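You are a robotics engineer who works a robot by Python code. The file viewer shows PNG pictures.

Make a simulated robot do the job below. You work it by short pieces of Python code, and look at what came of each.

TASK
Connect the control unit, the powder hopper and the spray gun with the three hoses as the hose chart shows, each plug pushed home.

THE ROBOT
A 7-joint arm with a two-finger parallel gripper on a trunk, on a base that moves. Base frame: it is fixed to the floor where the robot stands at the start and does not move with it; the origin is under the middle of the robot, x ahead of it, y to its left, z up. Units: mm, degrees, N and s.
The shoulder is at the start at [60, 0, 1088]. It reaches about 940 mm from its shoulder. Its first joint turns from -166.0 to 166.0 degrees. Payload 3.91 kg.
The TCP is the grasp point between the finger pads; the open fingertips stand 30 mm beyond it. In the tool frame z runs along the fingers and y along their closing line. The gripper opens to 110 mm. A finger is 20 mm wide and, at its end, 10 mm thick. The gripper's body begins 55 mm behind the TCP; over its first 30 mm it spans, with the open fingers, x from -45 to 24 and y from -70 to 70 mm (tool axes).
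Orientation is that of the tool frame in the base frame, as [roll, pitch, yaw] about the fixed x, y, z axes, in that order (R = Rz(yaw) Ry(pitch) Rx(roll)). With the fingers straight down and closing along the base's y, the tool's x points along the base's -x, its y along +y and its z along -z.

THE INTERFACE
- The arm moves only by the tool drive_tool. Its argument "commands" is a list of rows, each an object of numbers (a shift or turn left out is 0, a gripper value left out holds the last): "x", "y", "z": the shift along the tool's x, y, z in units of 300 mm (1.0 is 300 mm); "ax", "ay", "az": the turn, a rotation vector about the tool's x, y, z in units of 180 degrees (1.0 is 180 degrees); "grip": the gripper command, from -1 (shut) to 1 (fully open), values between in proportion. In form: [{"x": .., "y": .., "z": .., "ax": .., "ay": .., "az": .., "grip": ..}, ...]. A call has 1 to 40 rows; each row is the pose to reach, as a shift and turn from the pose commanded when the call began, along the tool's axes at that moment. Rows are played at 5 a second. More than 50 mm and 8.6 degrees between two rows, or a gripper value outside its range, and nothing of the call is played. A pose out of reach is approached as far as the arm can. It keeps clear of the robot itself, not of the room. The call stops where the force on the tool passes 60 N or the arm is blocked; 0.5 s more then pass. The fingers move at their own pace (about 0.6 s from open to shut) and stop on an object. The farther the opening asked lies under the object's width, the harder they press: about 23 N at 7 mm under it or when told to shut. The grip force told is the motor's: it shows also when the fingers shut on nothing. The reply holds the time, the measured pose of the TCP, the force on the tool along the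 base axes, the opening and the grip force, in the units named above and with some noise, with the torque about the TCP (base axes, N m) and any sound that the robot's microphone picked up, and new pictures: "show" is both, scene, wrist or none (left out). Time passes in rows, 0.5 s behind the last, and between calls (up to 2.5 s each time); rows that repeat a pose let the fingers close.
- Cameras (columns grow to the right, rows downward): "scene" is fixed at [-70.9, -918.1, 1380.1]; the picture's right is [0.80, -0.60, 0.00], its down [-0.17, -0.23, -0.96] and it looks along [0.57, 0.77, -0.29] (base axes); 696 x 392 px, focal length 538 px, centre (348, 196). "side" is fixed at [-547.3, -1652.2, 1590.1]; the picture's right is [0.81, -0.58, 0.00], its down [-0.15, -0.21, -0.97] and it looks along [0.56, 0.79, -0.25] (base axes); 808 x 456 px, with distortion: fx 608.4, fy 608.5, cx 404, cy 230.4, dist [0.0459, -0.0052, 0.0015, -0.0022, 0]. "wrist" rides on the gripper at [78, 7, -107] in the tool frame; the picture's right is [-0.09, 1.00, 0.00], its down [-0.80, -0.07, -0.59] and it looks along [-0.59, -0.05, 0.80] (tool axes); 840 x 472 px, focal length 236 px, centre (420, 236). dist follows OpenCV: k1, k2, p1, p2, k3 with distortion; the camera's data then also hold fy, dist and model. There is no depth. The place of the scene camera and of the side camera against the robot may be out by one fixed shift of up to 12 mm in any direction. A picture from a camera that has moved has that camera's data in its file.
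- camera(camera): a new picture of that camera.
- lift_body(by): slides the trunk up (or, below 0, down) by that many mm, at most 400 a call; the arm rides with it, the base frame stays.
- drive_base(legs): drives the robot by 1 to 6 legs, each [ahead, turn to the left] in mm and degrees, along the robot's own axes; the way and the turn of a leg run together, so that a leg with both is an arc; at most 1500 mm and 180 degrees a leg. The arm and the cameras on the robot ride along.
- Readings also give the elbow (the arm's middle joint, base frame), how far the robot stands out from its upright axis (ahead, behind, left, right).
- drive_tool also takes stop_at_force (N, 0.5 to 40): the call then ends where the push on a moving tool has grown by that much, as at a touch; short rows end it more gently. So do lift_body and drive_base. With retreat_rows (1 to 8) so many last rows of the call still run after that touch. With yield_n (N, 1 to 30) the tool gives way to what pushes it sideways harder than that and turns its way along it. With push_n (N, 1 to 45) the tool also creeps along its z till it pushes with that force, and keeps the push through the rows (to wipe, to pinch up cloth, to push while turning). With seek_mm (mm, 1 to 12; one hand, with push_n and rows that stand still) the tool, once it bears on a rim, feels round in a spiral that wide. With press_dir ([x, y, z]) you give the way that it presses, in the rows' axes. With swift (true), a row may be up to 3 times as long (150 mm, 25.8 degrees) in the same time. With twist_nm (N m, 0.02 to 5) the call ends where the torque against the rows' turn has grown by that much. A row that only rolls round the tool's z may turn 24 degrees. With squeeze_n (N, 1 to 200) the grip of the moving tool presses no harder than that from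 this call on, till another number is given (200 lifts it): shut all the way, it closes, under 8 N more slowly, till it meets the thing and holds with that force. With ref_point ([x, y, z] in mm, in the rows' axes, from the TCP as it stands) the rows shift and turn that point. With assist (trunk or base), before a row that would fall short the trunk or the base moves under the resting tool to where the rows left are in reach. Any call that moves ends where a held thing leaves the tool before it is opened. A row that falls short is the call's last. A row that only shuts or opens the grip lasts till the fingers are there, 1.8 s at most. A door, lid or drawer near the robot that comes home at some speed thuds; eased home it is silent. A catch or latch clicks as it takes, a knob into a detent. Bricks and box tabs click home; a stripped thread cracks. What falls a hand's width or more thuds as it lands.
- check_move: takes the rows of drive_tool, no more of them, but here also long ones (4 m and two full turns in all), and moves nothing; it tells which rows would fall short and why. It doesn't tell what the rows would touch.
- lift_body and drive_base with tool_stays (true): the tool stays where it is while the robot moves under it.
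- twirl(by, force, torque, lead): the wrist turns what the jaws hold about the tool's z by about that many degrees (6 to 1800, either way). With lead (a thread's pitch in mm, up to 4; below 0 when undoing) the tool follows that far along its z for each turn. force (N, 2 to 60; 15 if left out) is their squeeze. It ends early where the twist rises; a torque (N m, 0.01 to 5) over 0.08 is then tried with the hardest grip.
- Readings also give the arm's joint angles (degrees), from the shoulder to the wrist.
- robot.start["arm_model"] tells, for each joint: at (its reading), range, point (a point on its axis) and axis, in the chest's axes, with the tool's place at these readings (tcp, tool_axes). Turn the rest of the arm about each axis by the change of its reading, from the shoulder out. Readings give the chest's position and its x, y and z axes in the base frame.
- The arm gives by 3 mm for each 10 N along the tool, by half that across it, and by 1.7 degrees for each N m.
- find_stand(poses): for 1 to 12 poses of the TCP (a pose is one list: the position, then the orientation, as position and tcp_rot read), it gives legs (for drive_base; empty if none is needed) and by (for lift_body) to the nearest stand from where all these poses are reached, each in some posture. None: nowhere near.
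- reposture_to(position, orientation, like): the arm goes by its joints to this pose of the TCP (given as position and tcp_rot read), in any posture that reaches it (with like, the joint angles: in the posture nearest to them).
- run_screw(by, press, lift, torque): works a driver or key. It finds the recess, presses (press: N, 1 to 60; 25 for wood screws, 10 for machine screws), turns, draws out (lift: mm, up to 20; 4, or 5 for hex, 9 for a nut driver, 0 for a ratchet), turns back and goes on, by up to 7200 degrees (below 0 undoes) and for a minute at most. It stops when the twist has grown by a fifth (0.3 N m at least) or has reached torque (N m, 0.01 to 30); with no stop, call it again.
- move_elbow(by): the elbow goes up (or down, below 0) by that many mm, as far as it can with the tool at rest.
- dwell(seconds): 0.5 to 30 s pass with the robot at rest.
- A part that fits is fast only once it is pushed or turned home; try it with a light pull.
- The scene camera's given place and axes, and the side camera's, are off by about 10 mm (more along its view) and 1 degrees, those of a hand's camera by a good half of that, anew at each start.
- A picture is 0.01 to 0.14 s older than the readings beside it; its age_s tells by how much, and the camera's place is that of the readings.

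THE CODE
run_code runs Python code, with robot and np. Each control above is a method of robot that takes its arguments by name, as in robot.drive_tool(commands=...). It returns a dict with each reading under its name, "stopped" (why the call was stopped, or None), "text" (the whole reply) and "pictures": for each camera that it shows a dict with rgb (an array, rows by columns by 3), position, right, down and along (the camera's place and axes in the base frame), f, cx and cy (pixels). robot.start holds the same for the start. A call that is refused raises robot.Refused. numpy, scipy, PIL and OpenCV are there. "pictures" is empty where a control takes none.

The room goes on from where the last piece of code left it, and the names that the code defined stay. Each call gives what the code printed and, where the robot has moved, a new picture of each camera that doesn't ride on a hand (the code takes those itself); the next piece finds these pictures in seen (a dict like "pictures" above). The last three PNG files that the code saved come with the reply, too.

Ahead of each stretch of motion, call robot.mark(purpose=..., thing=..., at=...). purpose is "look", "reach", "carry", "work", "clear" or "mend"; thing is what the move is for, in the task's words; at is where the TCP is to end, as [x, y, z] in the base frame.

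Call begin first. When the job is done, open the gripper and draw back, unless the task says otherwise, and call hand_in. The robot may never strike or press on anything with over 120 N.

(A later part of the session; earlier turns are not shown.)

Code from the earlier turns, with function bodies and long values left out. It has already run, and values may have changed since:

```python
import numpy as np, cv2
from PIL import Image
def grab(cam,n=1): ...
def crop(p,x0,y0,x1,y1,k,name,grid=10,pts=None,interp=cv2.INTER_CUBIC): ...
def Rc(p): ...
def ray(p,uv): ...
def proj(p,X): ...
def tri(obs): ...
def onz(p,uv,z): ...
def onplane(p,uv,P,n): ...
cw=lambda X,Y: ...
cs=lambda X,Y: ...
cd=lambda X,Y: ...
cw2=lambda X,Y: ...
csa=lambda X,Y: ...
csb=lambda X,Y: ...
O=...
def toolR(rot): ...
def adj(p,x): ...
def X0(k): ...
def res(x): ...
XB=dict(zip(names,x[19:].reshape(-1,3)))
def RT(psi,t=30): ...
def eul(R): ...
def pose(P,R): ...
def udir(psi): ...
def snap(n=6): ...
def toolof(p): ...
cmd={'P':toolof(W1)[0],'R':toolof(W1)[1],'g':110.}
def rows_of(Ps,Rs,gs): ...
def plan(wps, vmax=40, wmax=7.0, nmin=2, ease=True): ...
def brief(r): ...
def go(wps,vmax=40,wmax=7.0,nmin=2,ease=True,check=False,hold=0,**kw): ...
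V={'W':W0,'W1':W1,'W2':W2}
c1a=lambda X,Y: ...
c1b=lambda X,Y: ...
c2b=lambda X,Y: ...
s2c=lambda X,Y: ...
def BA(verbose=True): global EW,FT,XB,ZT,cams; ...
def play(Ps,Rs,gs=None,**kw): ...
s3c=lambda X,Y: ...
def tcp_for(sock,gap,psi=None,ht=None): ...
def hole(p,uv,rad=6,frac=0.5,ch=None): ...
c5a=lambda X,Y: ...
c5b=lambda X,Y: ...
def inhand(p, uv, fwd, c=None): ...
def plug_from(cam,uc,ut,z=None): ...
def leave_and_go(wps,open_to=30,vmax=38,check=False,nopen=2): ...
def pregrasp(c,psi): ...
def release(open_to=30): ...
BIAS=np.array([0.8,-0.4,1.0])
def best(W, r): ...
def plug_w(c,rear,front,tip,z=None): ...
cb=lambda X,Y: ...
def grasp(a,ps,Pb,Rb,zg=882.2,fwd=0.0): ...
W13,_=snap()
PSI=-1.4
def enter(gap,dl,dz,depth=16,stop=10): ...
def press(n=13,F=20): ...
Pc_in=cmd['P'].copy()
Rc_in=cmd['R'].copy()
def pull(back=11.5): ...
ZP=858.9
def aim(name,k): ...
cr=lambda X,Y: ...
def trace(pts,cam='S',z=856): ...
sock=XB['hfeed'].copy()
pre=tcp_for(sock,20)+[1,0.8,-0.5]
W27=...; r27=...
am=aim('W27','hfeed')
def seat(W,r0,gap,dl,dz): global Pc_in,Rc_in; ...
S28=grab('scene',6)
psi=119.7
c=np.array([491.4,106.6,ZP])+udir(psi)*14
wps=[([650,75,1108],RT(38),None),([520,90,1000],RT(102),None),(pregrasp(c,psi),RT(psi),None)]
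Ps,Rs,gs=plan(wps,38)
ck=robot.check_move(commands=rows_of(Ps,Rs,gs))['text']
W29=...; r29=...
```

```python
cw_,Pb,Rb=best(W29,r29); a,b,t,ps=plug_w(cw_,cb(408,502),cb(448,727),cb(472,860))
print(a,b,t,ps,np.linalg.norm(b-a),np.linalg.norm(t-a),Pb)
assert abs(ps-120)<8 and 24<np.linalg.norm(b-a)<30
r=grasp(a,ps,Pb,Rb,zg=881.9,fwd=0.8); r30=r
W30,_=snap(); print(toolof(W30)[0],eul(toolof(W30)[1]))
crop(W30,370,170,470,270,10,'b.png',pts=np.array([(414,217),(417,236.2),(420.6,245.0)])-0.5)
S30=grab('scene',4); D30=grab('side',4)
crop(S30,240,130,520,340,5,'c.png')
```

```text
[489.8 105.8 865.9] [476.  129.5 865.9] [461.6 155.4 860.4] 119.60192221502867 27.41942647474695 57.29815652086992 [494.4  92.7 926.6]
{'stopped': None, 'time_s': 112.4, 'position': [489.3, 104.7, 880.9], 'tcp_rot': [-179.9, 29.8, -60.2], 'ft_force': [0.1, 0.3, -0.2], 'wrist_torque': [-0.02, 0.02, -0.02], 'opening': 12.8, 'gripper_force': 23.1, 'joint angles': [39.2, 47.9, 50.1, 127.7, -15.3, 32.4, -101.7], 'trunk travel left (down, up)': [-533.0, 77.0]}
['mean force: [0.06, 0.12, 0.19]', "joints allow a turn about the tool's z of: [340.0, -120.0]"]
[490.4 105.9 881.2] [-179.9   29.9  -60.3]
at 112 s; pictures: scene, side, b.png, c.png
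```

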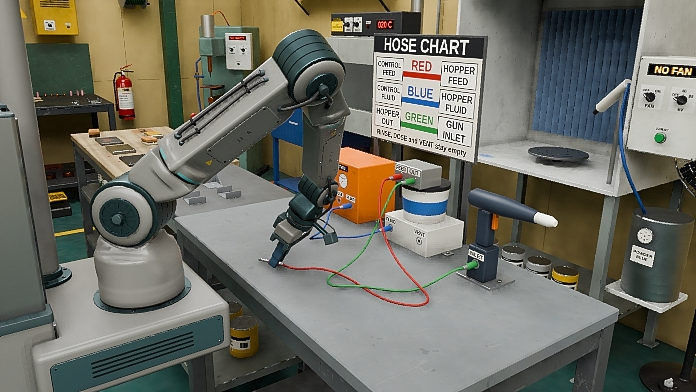

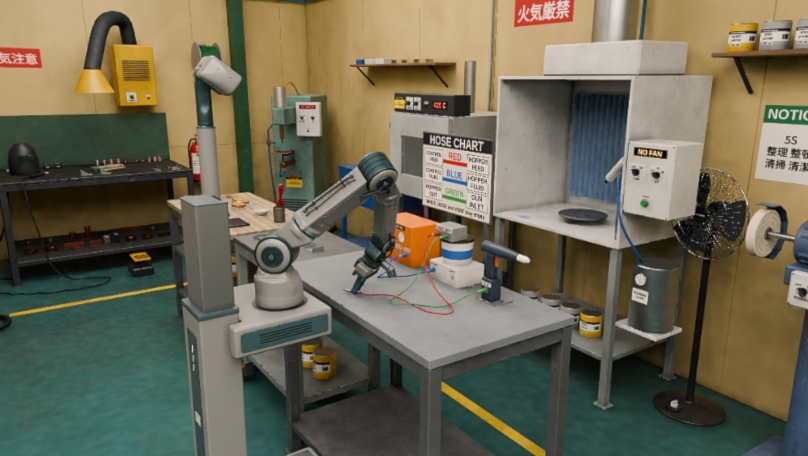

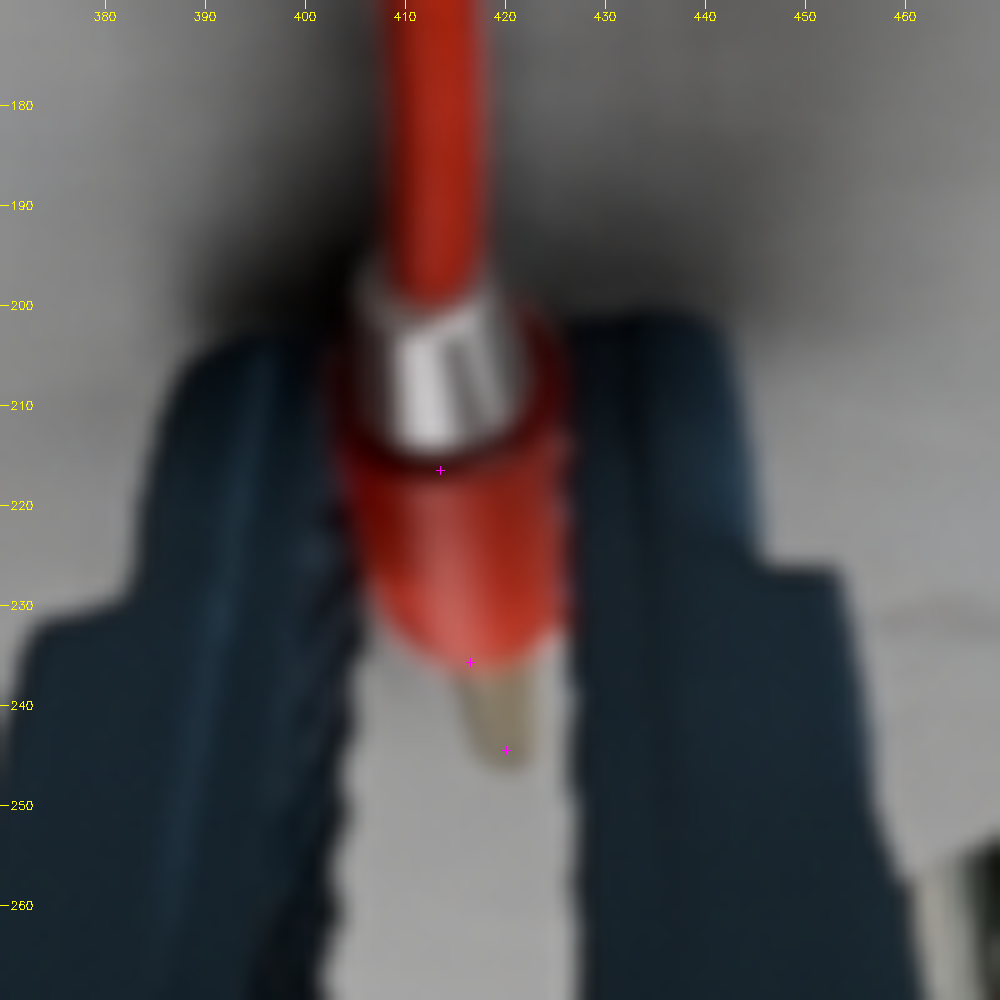

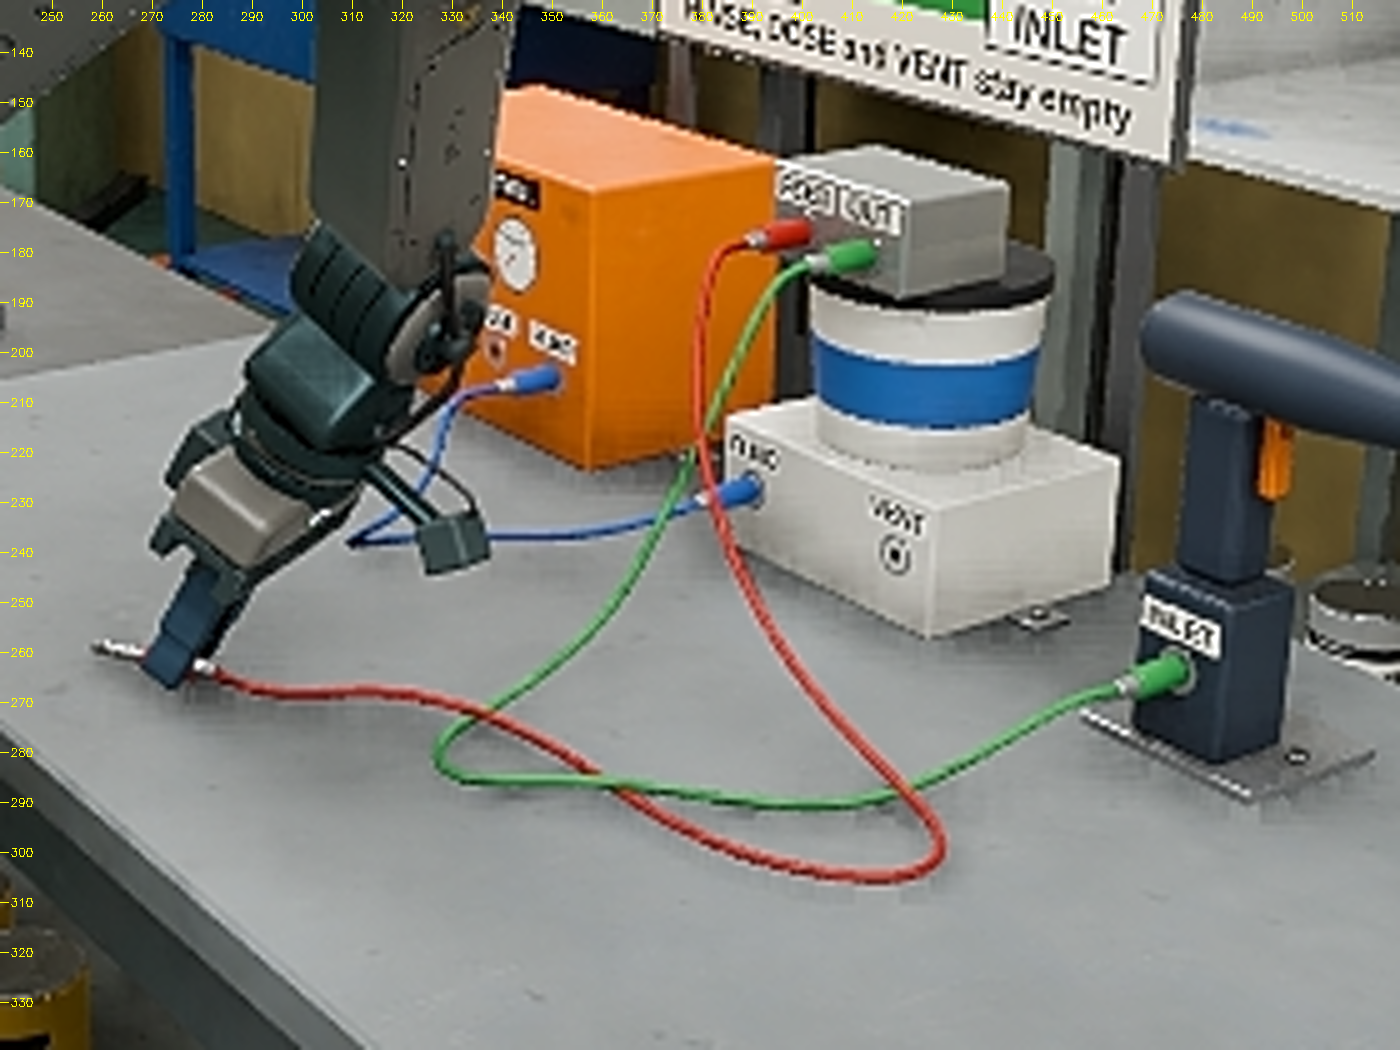

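```python
sock=XB['c2'].copy()
HT=np.array([59.0,-0.9,-23.0])
off=cmd['P']-best(W30,r30)[1]; print(off)
pre=tcp_for(sock,20)+off
robot.mark(purpose='carry',thing='red hose plug to control FEED',at=[float(v) for v in tcp_for(sock,0)])
wps=[(cmd['P']+[0,6,42],RT(116),None),([555,235,975],RT(68),None),([650,345,968],RT(22),None)]
Ps,Rs,gs=plan(wps+[(pre,RT(PSI),None),(pre+udir(PSI)*60,RT(PSI),None)],24); ck=robot.check_move(commands=rows_of(Ps,Rs,gs))['text']; print(ck)
if 'every row is in reach' in ck:
    r=go(wps,vmax=24)
    S31=grab('scene',4); crop(S31,240,130,520,340,5,'c.png')
    W31,_=snap(4); crop(W31,370,170,470,270,6,'b.png',pts=np.array([(414,217),(417,236.2),(420.6,245.0)])-0.5)
```

```text
[ 3.   2.4 -0.4]
every row is in reach
{'stopped': None, 'time_s': 116.5, 'position': [646.4, 344.1, 967.5], 'tcp_rot': [180.0, 29.8, -157.8], 'ft_force': [-0.2, -0.4, -0.7], 'wrist_torque': [0.02, -0.03, 0.02], 'opening': 12.8, 'gripper_force': 22.8, 'joint angles': [-54.5, 36.1, -22.8, 104.4, 21.7, 13.6, -3.0], 'trunk travel left (down, up)': [-533.0, 77.0]}
["joints allow a turn about the tool's z of: [210.0, -240.0]"]
at 116 s; pictures: scene, side, c.png, b.png
```

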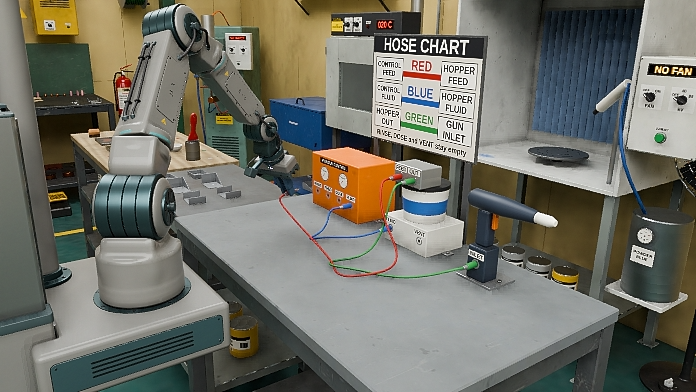

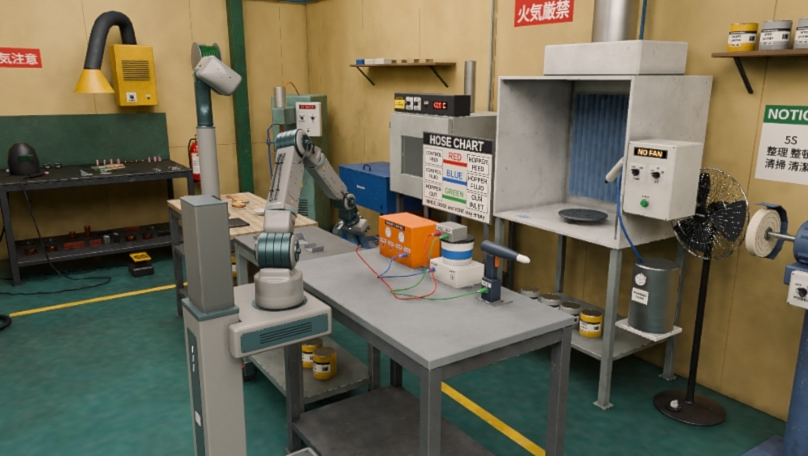

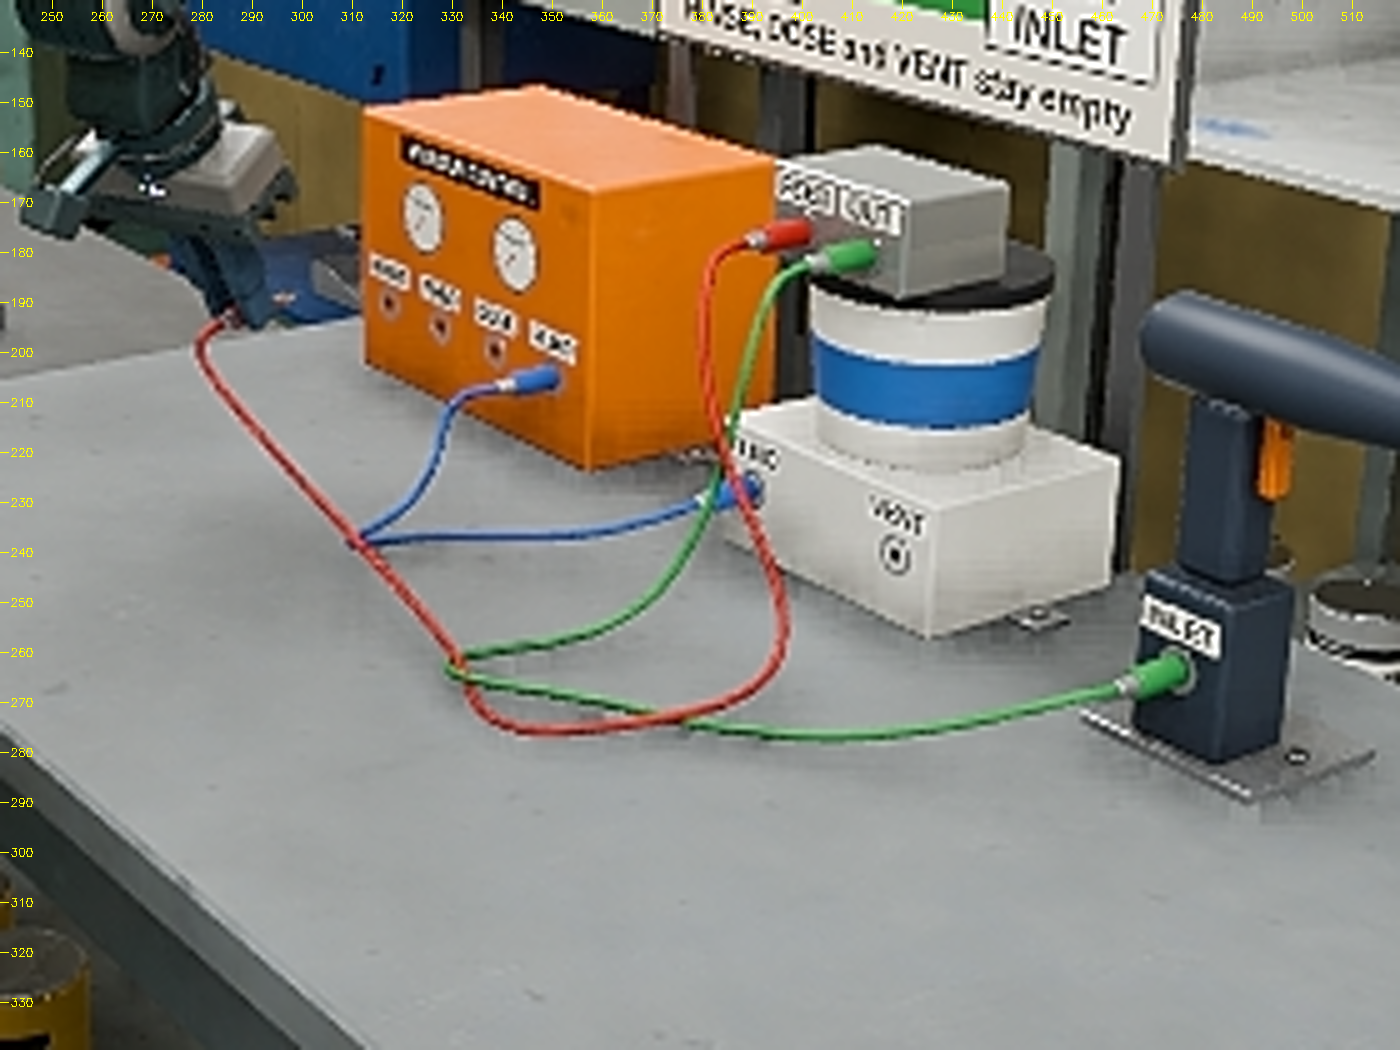

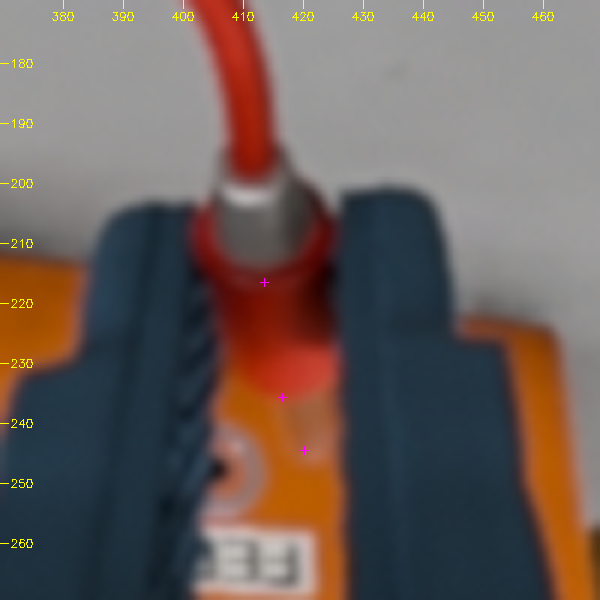

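```python
r=go([(pre+[-25,-3,7],RT(2),None),(pre,RT(PSI),None)],vmax=20); r32=r
W32,_=snap(); print(toolof(W32)[0],eul(toolof(W32)[1]),cmd['P'])
S32=grab('scene',4)
crop(W32,0,0,840,472,2,'a.png',grid=40)
crop(W32,390,195,450,285,12,'b.png',pts=[proj(adj(W32,EW),sock)-0.5])
crop(S32,240,130,520,340,5,'c.png')
```

```text
{'stopped': None, 'time_s': 118.4, 'position': [742.2, 392.5, 921.6], 'tcp_rot': [180.0, 30.1, 179.1], 'ft_force': [0.9, 0.6, 0.4], 'wrist_torque': [-0.01, 0.0, 0.0], 'opening': 12.8, 'gripper_force': 22.5, 'joint angles': [-61.5, 60.4, -40.8, 74.8, 26.2, 31.3, 26.3], 'trunk travel left (down, up)': [-533.0, 77.0]}
["joints allow a turn about the tool's z of: [170.0, -250.0]"]
[741.2 390.8 921.1] [-179.9   30.2  179. ] [744.  392.5 922.8]
at 118 s; pictures: scene, side, a.png, b.png, c.png
```

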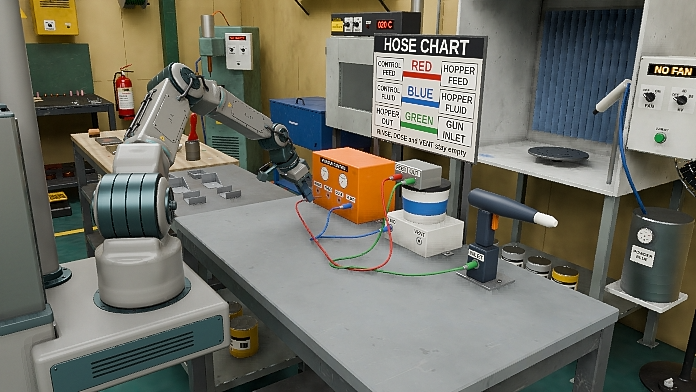

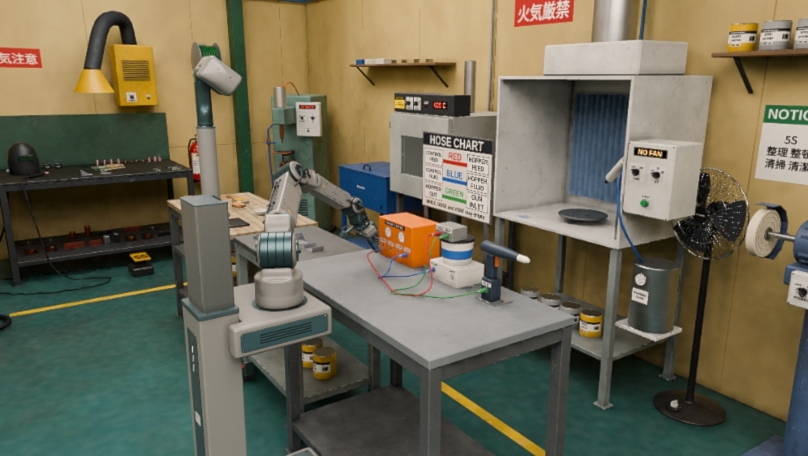

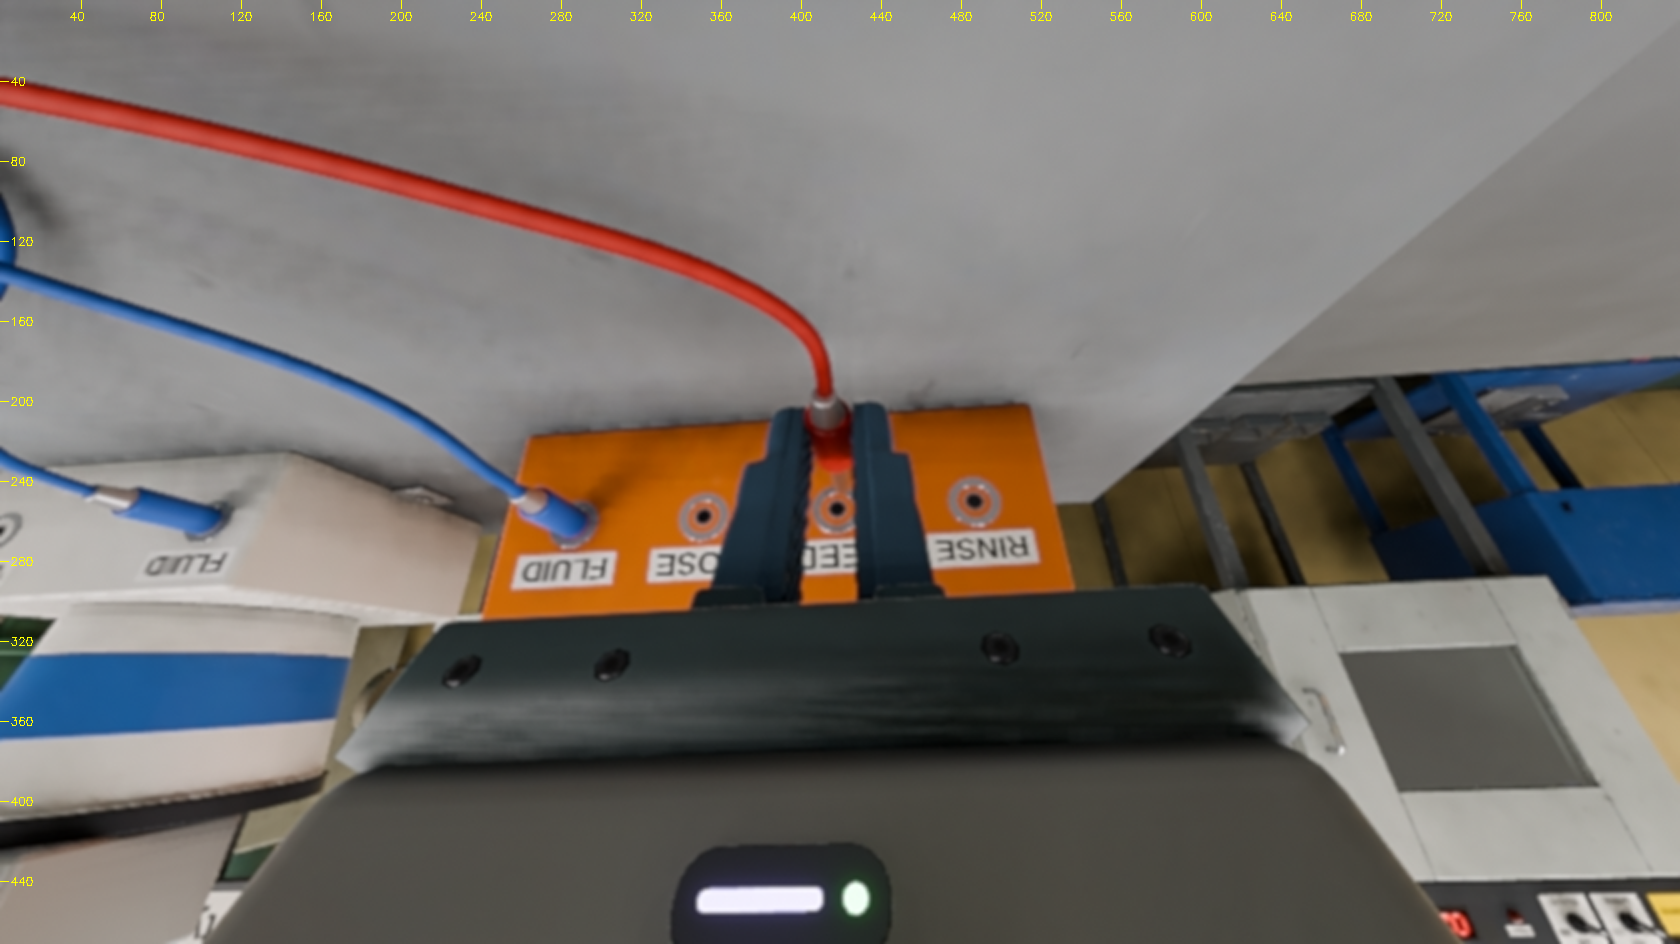

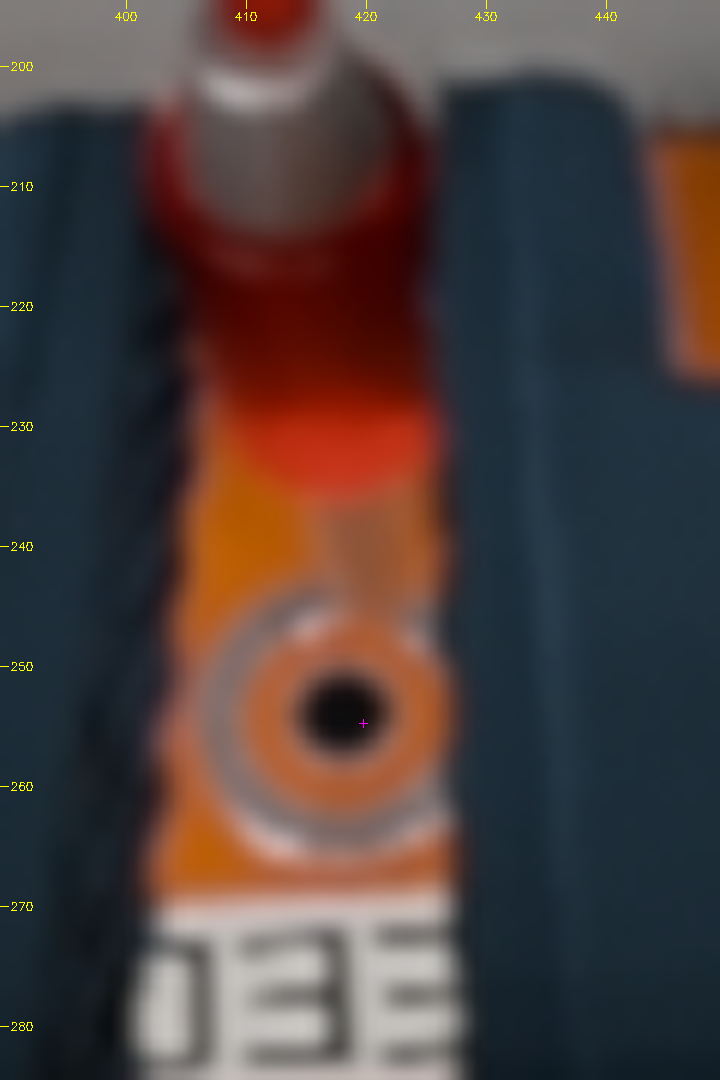

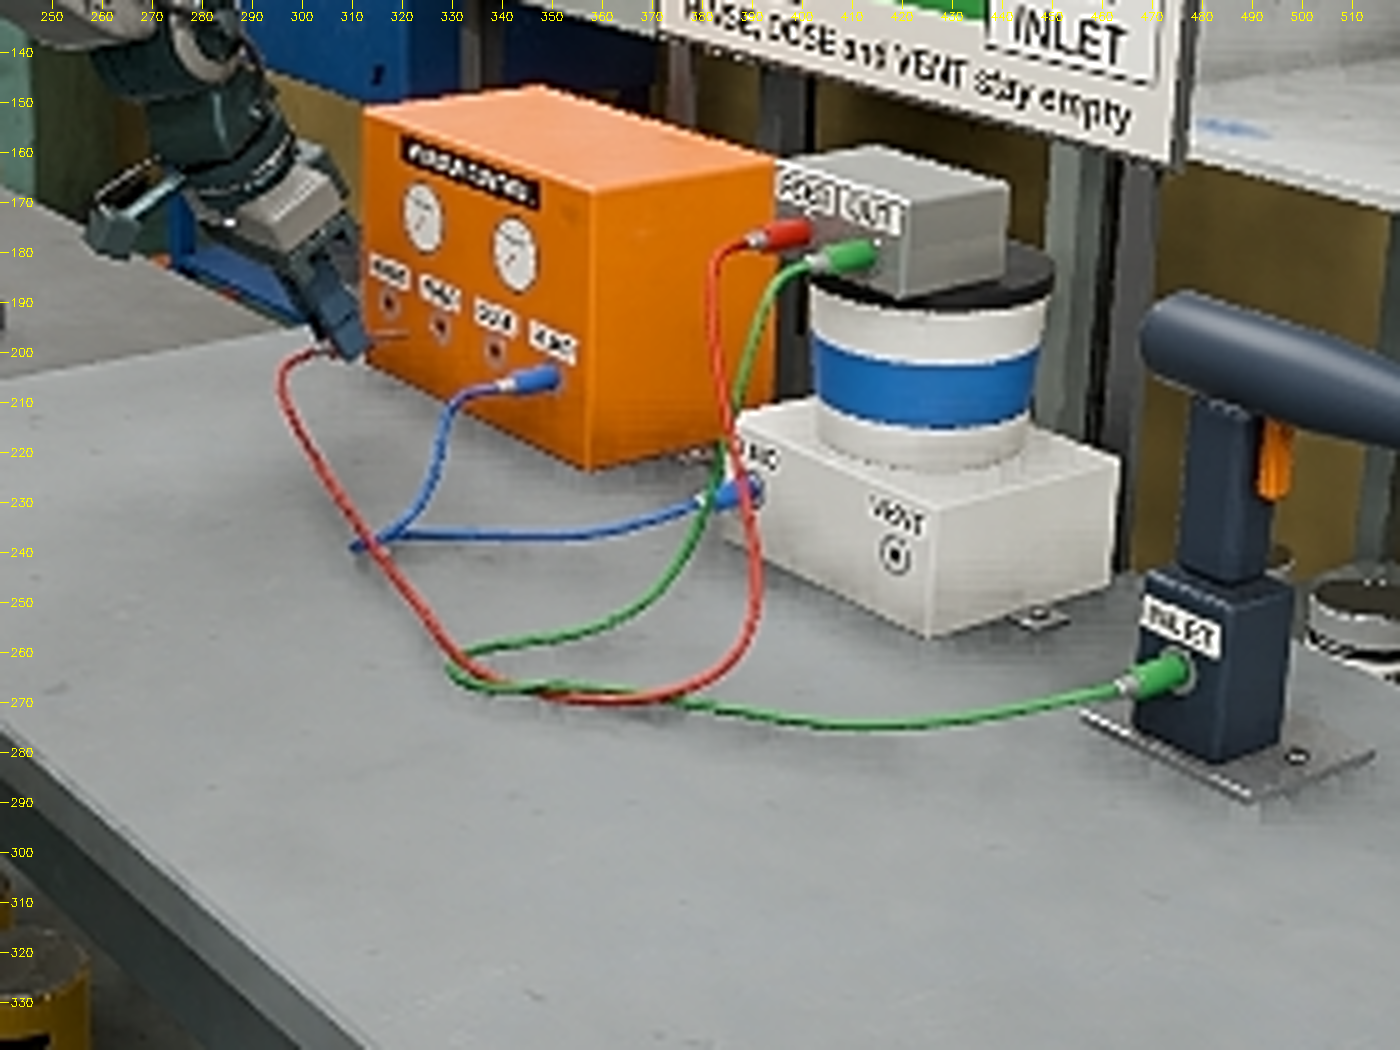

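```python
V['W32']=W32
for k,uv,rad in [('c2',(418.6,254.6),6),('c3',(351.7,258.3),6),('c1',(487,250.7),6)]:
    O[k]['W32']=hole(W32,uv,rad); print(k,O[k]['W32'])
BA(False); print(XB['c2'],EW)
am=aim('W32','c2'); print(am,'tip',inhand(W32,(420.9,244.2),59.0),'earlier tip',inhand(W13,(420.0,243.1),58.9))
assert abs(am[1]+0.9)<4 and abs(am[2]+23.2)<2.5
robot.mark(purpose='work',thing='red hose plug into control FEED',at=[float(v) for v in tcp_for(XB['c2'],-29)])
r=seat(W32,r32,am[0]-59.0,am[1]+0.5,am[2]+23.2)
S33=grab('scene',6); crop(S33,240,130,520,340,5,'c.png')
```

```text
c2 [418.7 254.5]
c3 [351.9 258.3]
c1 [487.2 250.6]
[819.3 386.5 900.1] [ 2.6 -3.9  5.8  0.5  0.  -0.6]
[ 78.1  -3.3 -21.7] tip [ 59.    0.  -23.5] earlier tip [ 58.9  -0.7 -24.5]
{'stopped': None, 'time_s': 121.3, 'position': [774.1, 387.7, 923.2], 'tcp_rot': [-179.8, 29.9, 178.7], 'ft_force': [-3.8, -2.1, -0.1], 'wrist_torque': [0.0, 0.03, -0.11], 'opening': 12.8, 'gripper_force': 23.3, 'joint angles': [-57.2, 64.0, -41.4, 66.2, 27.6, 35.9, 25.4], 'trunk travel left (down, up)': [-533.0, 77.0]}
["joints allow a turn about the tool's z of: [160.0, -240.0]"]
  depth 13.8
{'stopped': None, 'time_s': 124.3, 'position': [791.6, 388.0, 925.8], 'tcp_rot': [-179.6, 29.2, 178.8], 'ft_force': [-18.7, -3.5, 2.8], 'wrist_torque': [-0.1, 0.26, -0.14], 'opening': 12.8, 'gripper_force': 22.7, 'joint angles': [-54.4, 66.2, -41.1, 60.4, 27.3, 39.4, 25.7], 'trunk travel left (down, up)': [-533.0, 77.0]}
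['mean force: [-11.64, -2.94, 1.03]', "joints allow a turn about the tool's z of: [160.0, -240.0]", 'heard: snap']
  depth 31.3
{'stopped': None, 'time_s': 125.4, 'position': [790.9, 387.8, 924.4], 'tcp_rot': [-180.0, 30.2, 178.8], 'ft_force': [4.2, -0.4, 0.3], 'wrist_torque': [-0.01, -0.12, 0.08], 'opening': 12.8, 'gripper_force': 22.8, 'joint angles': [-55.3, 65.2, -41.0, 62.8, 27.3, 36.9, 25.3], 'trunk travel left (down, up)': [-533.0, 77.0]}
['mean force: [3.79, 2.21, -0.34]', "joints allow a turn about the tool's z of: [160.0, -240.0]"]
  depth 30.6
at 125 s; pictures: scene, side, a.png, b.png, c.png
```

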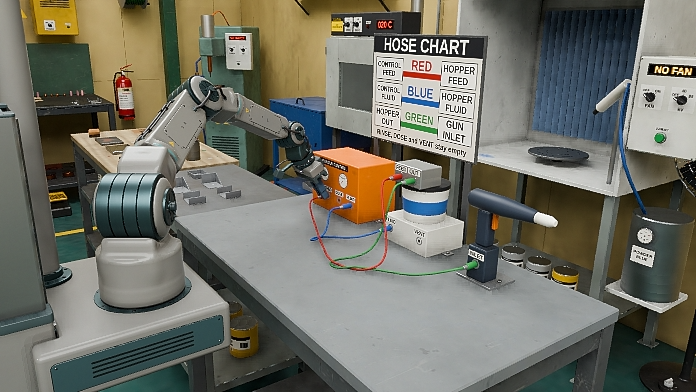

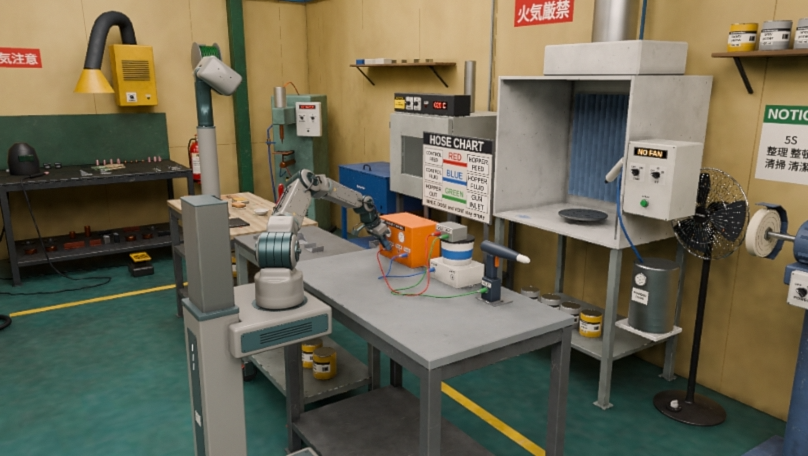

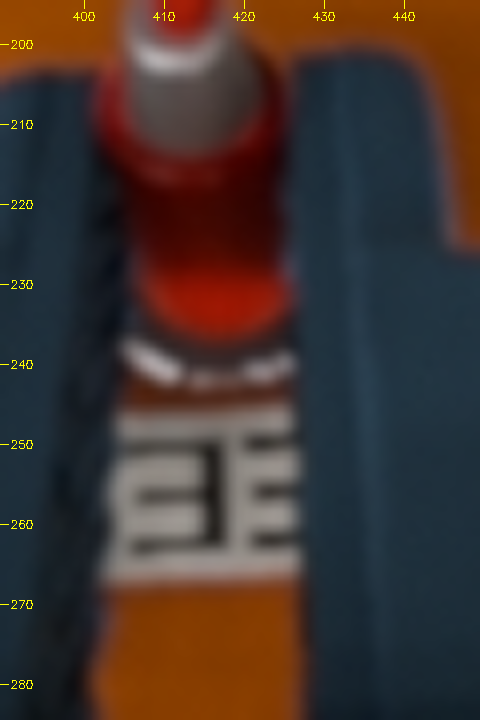

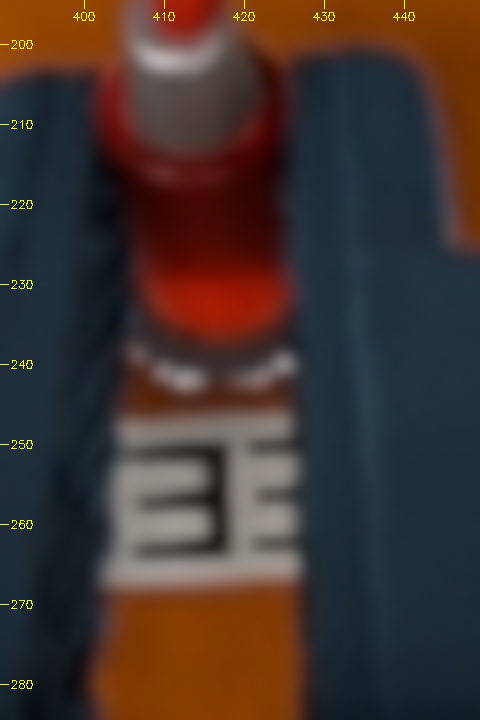

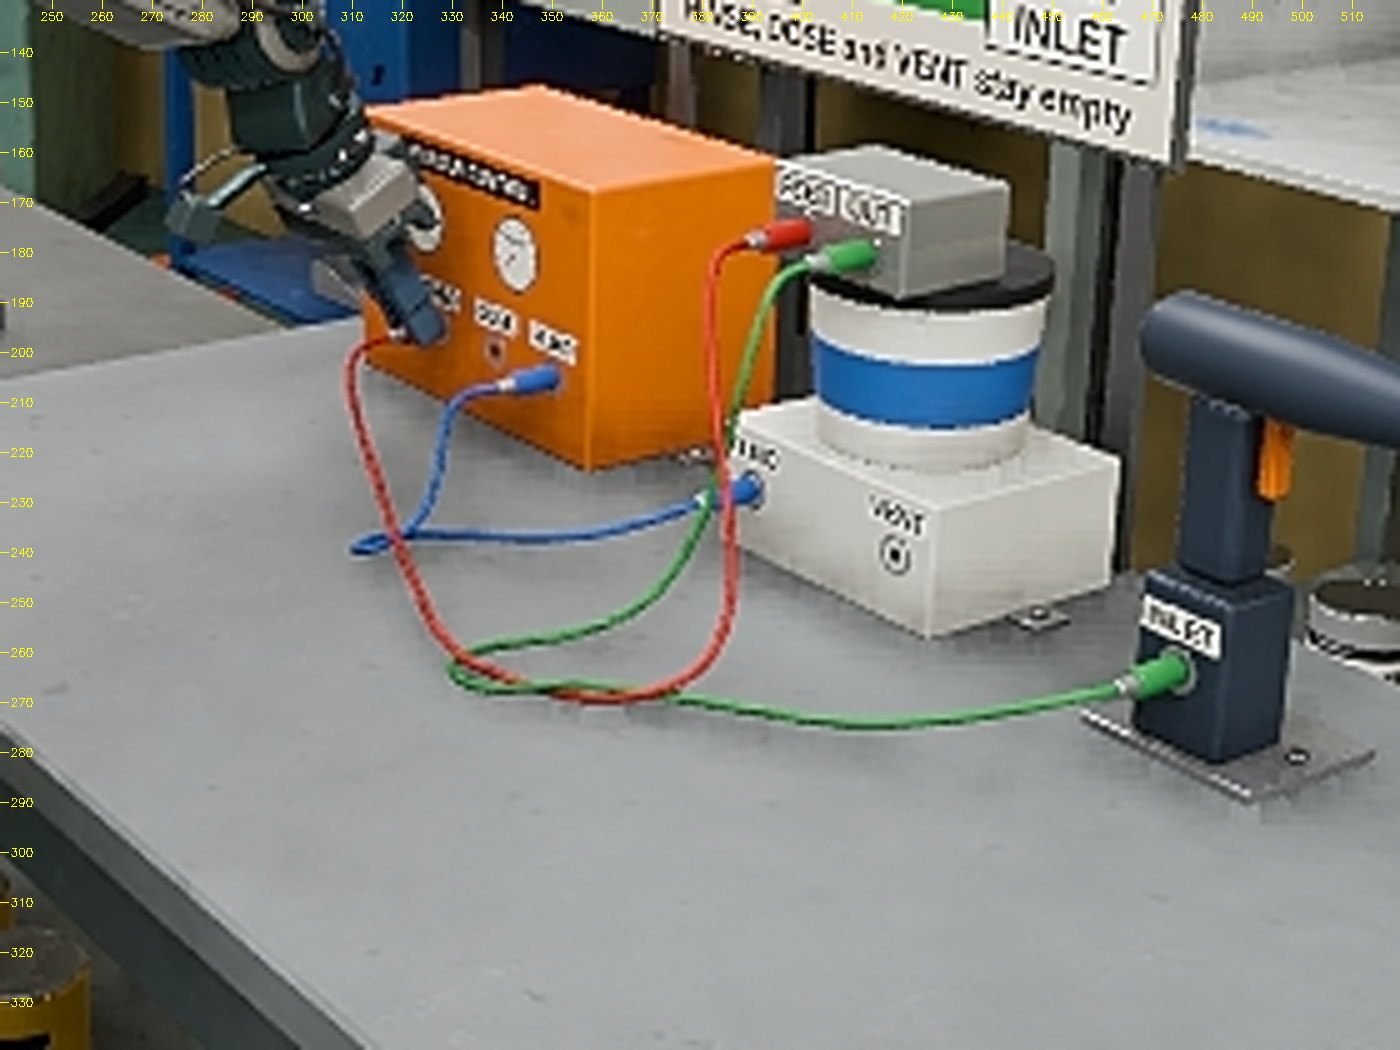

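```python
end=np.array([640,290,1090.])
robot.mark(purpose='clear',thing='red hose plug in control FEED',at=[float(v) for v in end])
P0,R0_=cmd['P'].copy(),cmd['R'].copy()
Ps,Rs,_=plan([(P0-R0_[:,2]*60,R0_,None),(end,R0_,None)],30)
n=len(Ps); gs=[28,28]+[28 if np.linalg.norm(p-P0)<70 else 110 for p in Ps]
r=play([P0,P0]+list(Ps),[R0_]*2+list(Rs),gs)
W34,_=snap(); S34=grab('scene',8)
im=cv2.resize(W34['rgb'][::-1,::-1],None,fx=2,fy=2,interpolation=cv2.INTER_CUBIC); Image.fromarray(im).save('a.png')
crop(S34,295,140,505,300,7,'c.png',grid=0)
for nm,(x0,y0,x1,y1) in dict(hfluid=(386,222,394,233),c4=(340,200,354,211),inlet=(464,258,480,270),hout=(404,176,417,185),hfeed=(390,172,404,181)).items():
    print(nm,np.abs(S34['rgb'][y0:y1,x0:x1].astype(int)-S30['rgb'][y0:y1,x0:x1]).mean())
```

```text
{'stopped': None, 'time_s': 129.6, 'position': [635.4, 289.3, 1089.3], 'tcp_rot': [-179.7, 30.0, 179.1], 'ft_force': [0.2, 0.5, 0.2], 'wrist_torque': [-0.03, 0.02, 0.01], 'opening': 109.8, 'gripper_force': 0.0, 'joint angles': [-79.1, 30.9, -55.8, 103.1, 16.0, 33.0, 22.6], 'trunk travel left (down, up)': [-534.0, 76.0]}
["joints allow a turn about the tool's z of: [190.0, -240.0]"]
hfluid 14.954545454545455
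c4 3.406926406926407
inlet 1.4739583333333333
hout 4.997150997150997
hfeed 4.658730158730159
at 130 s; pictures: scene, side, a.png, c.png
```

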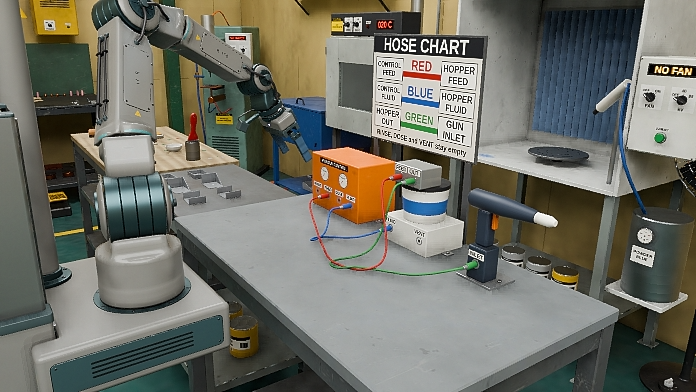

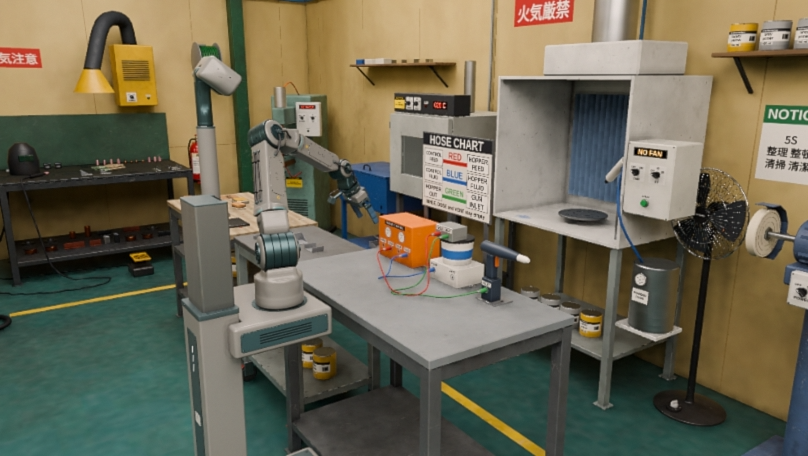

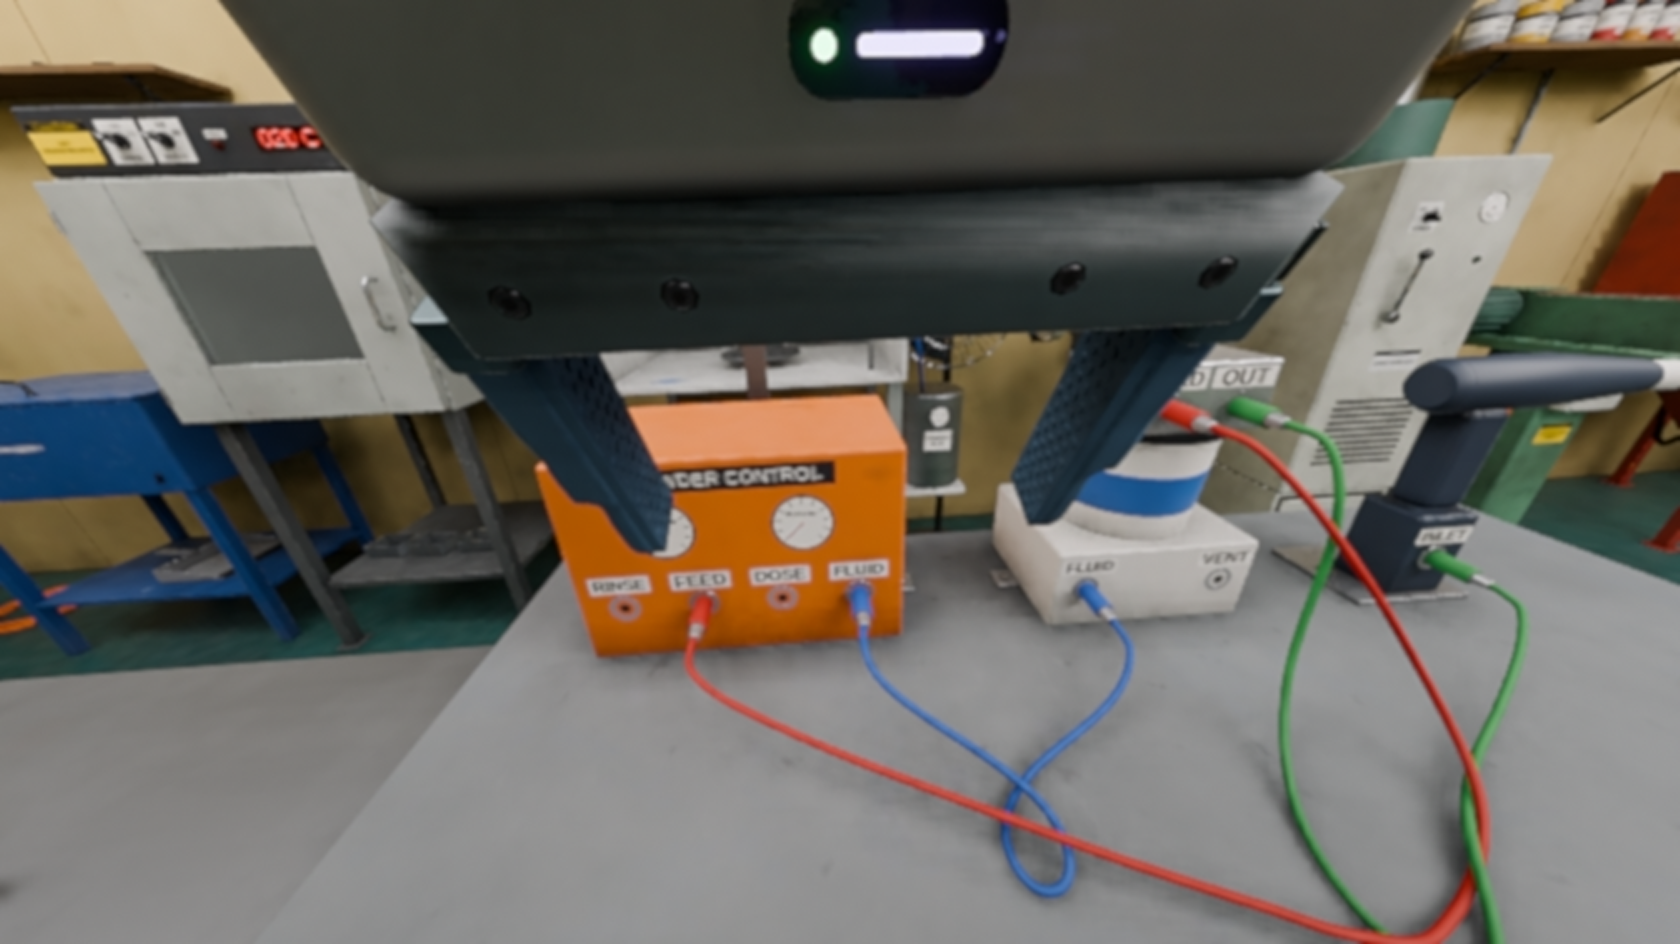

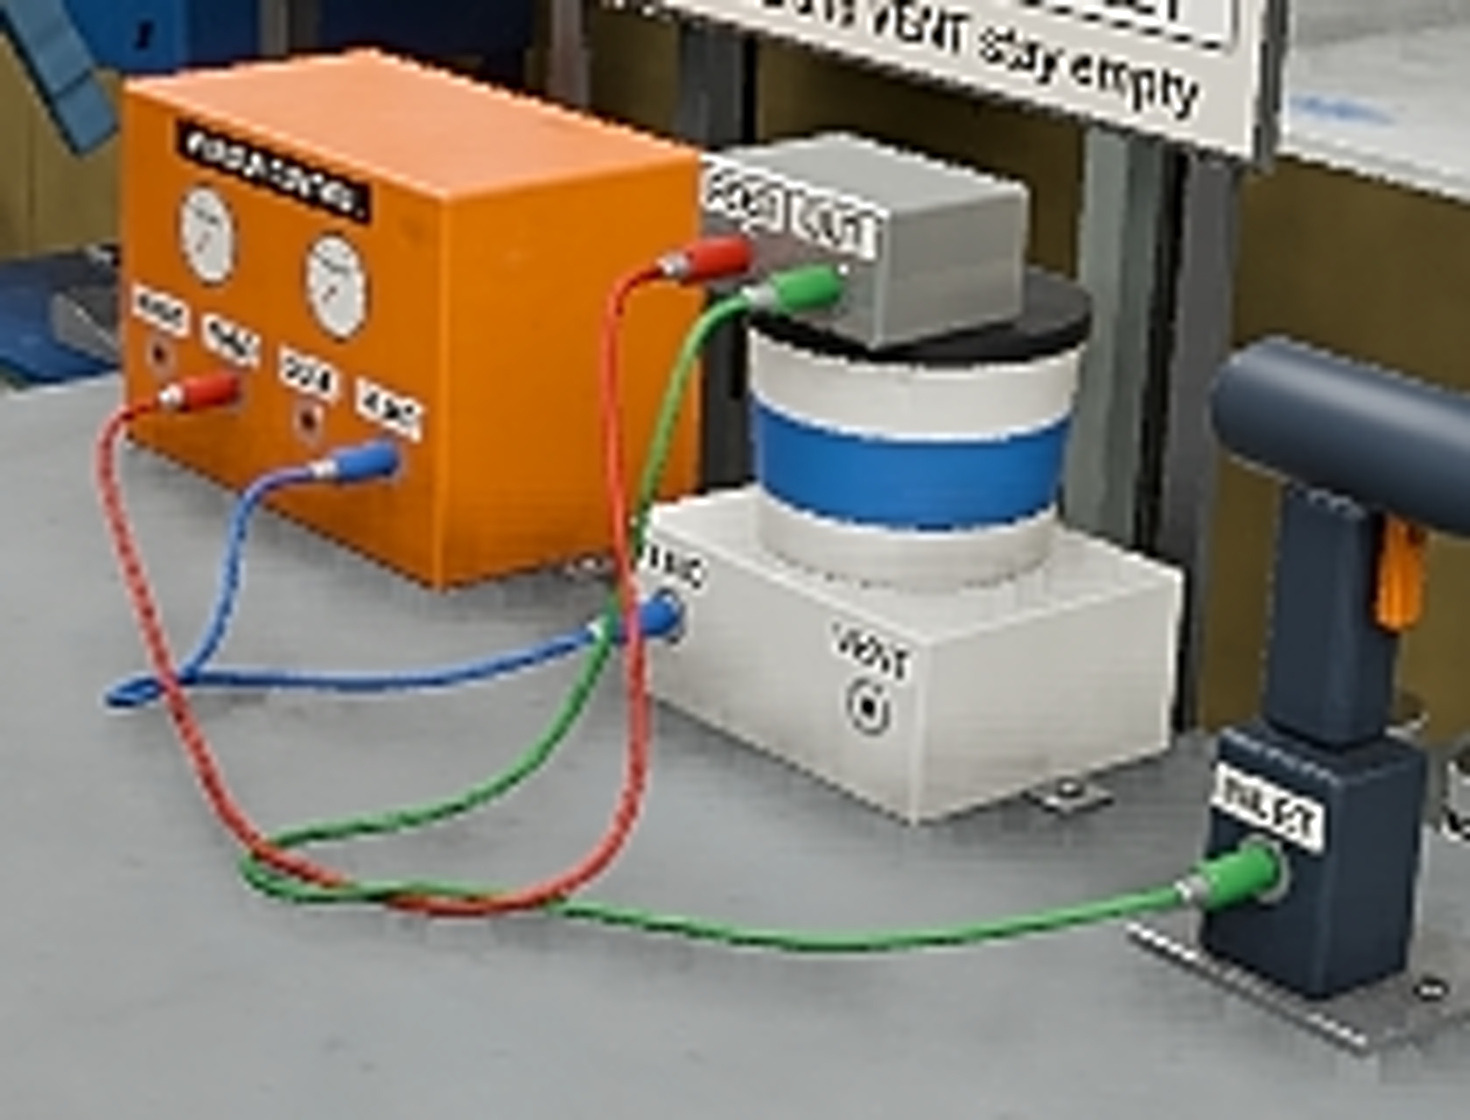

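Request:
hand_in()

```text
Handed in.
```

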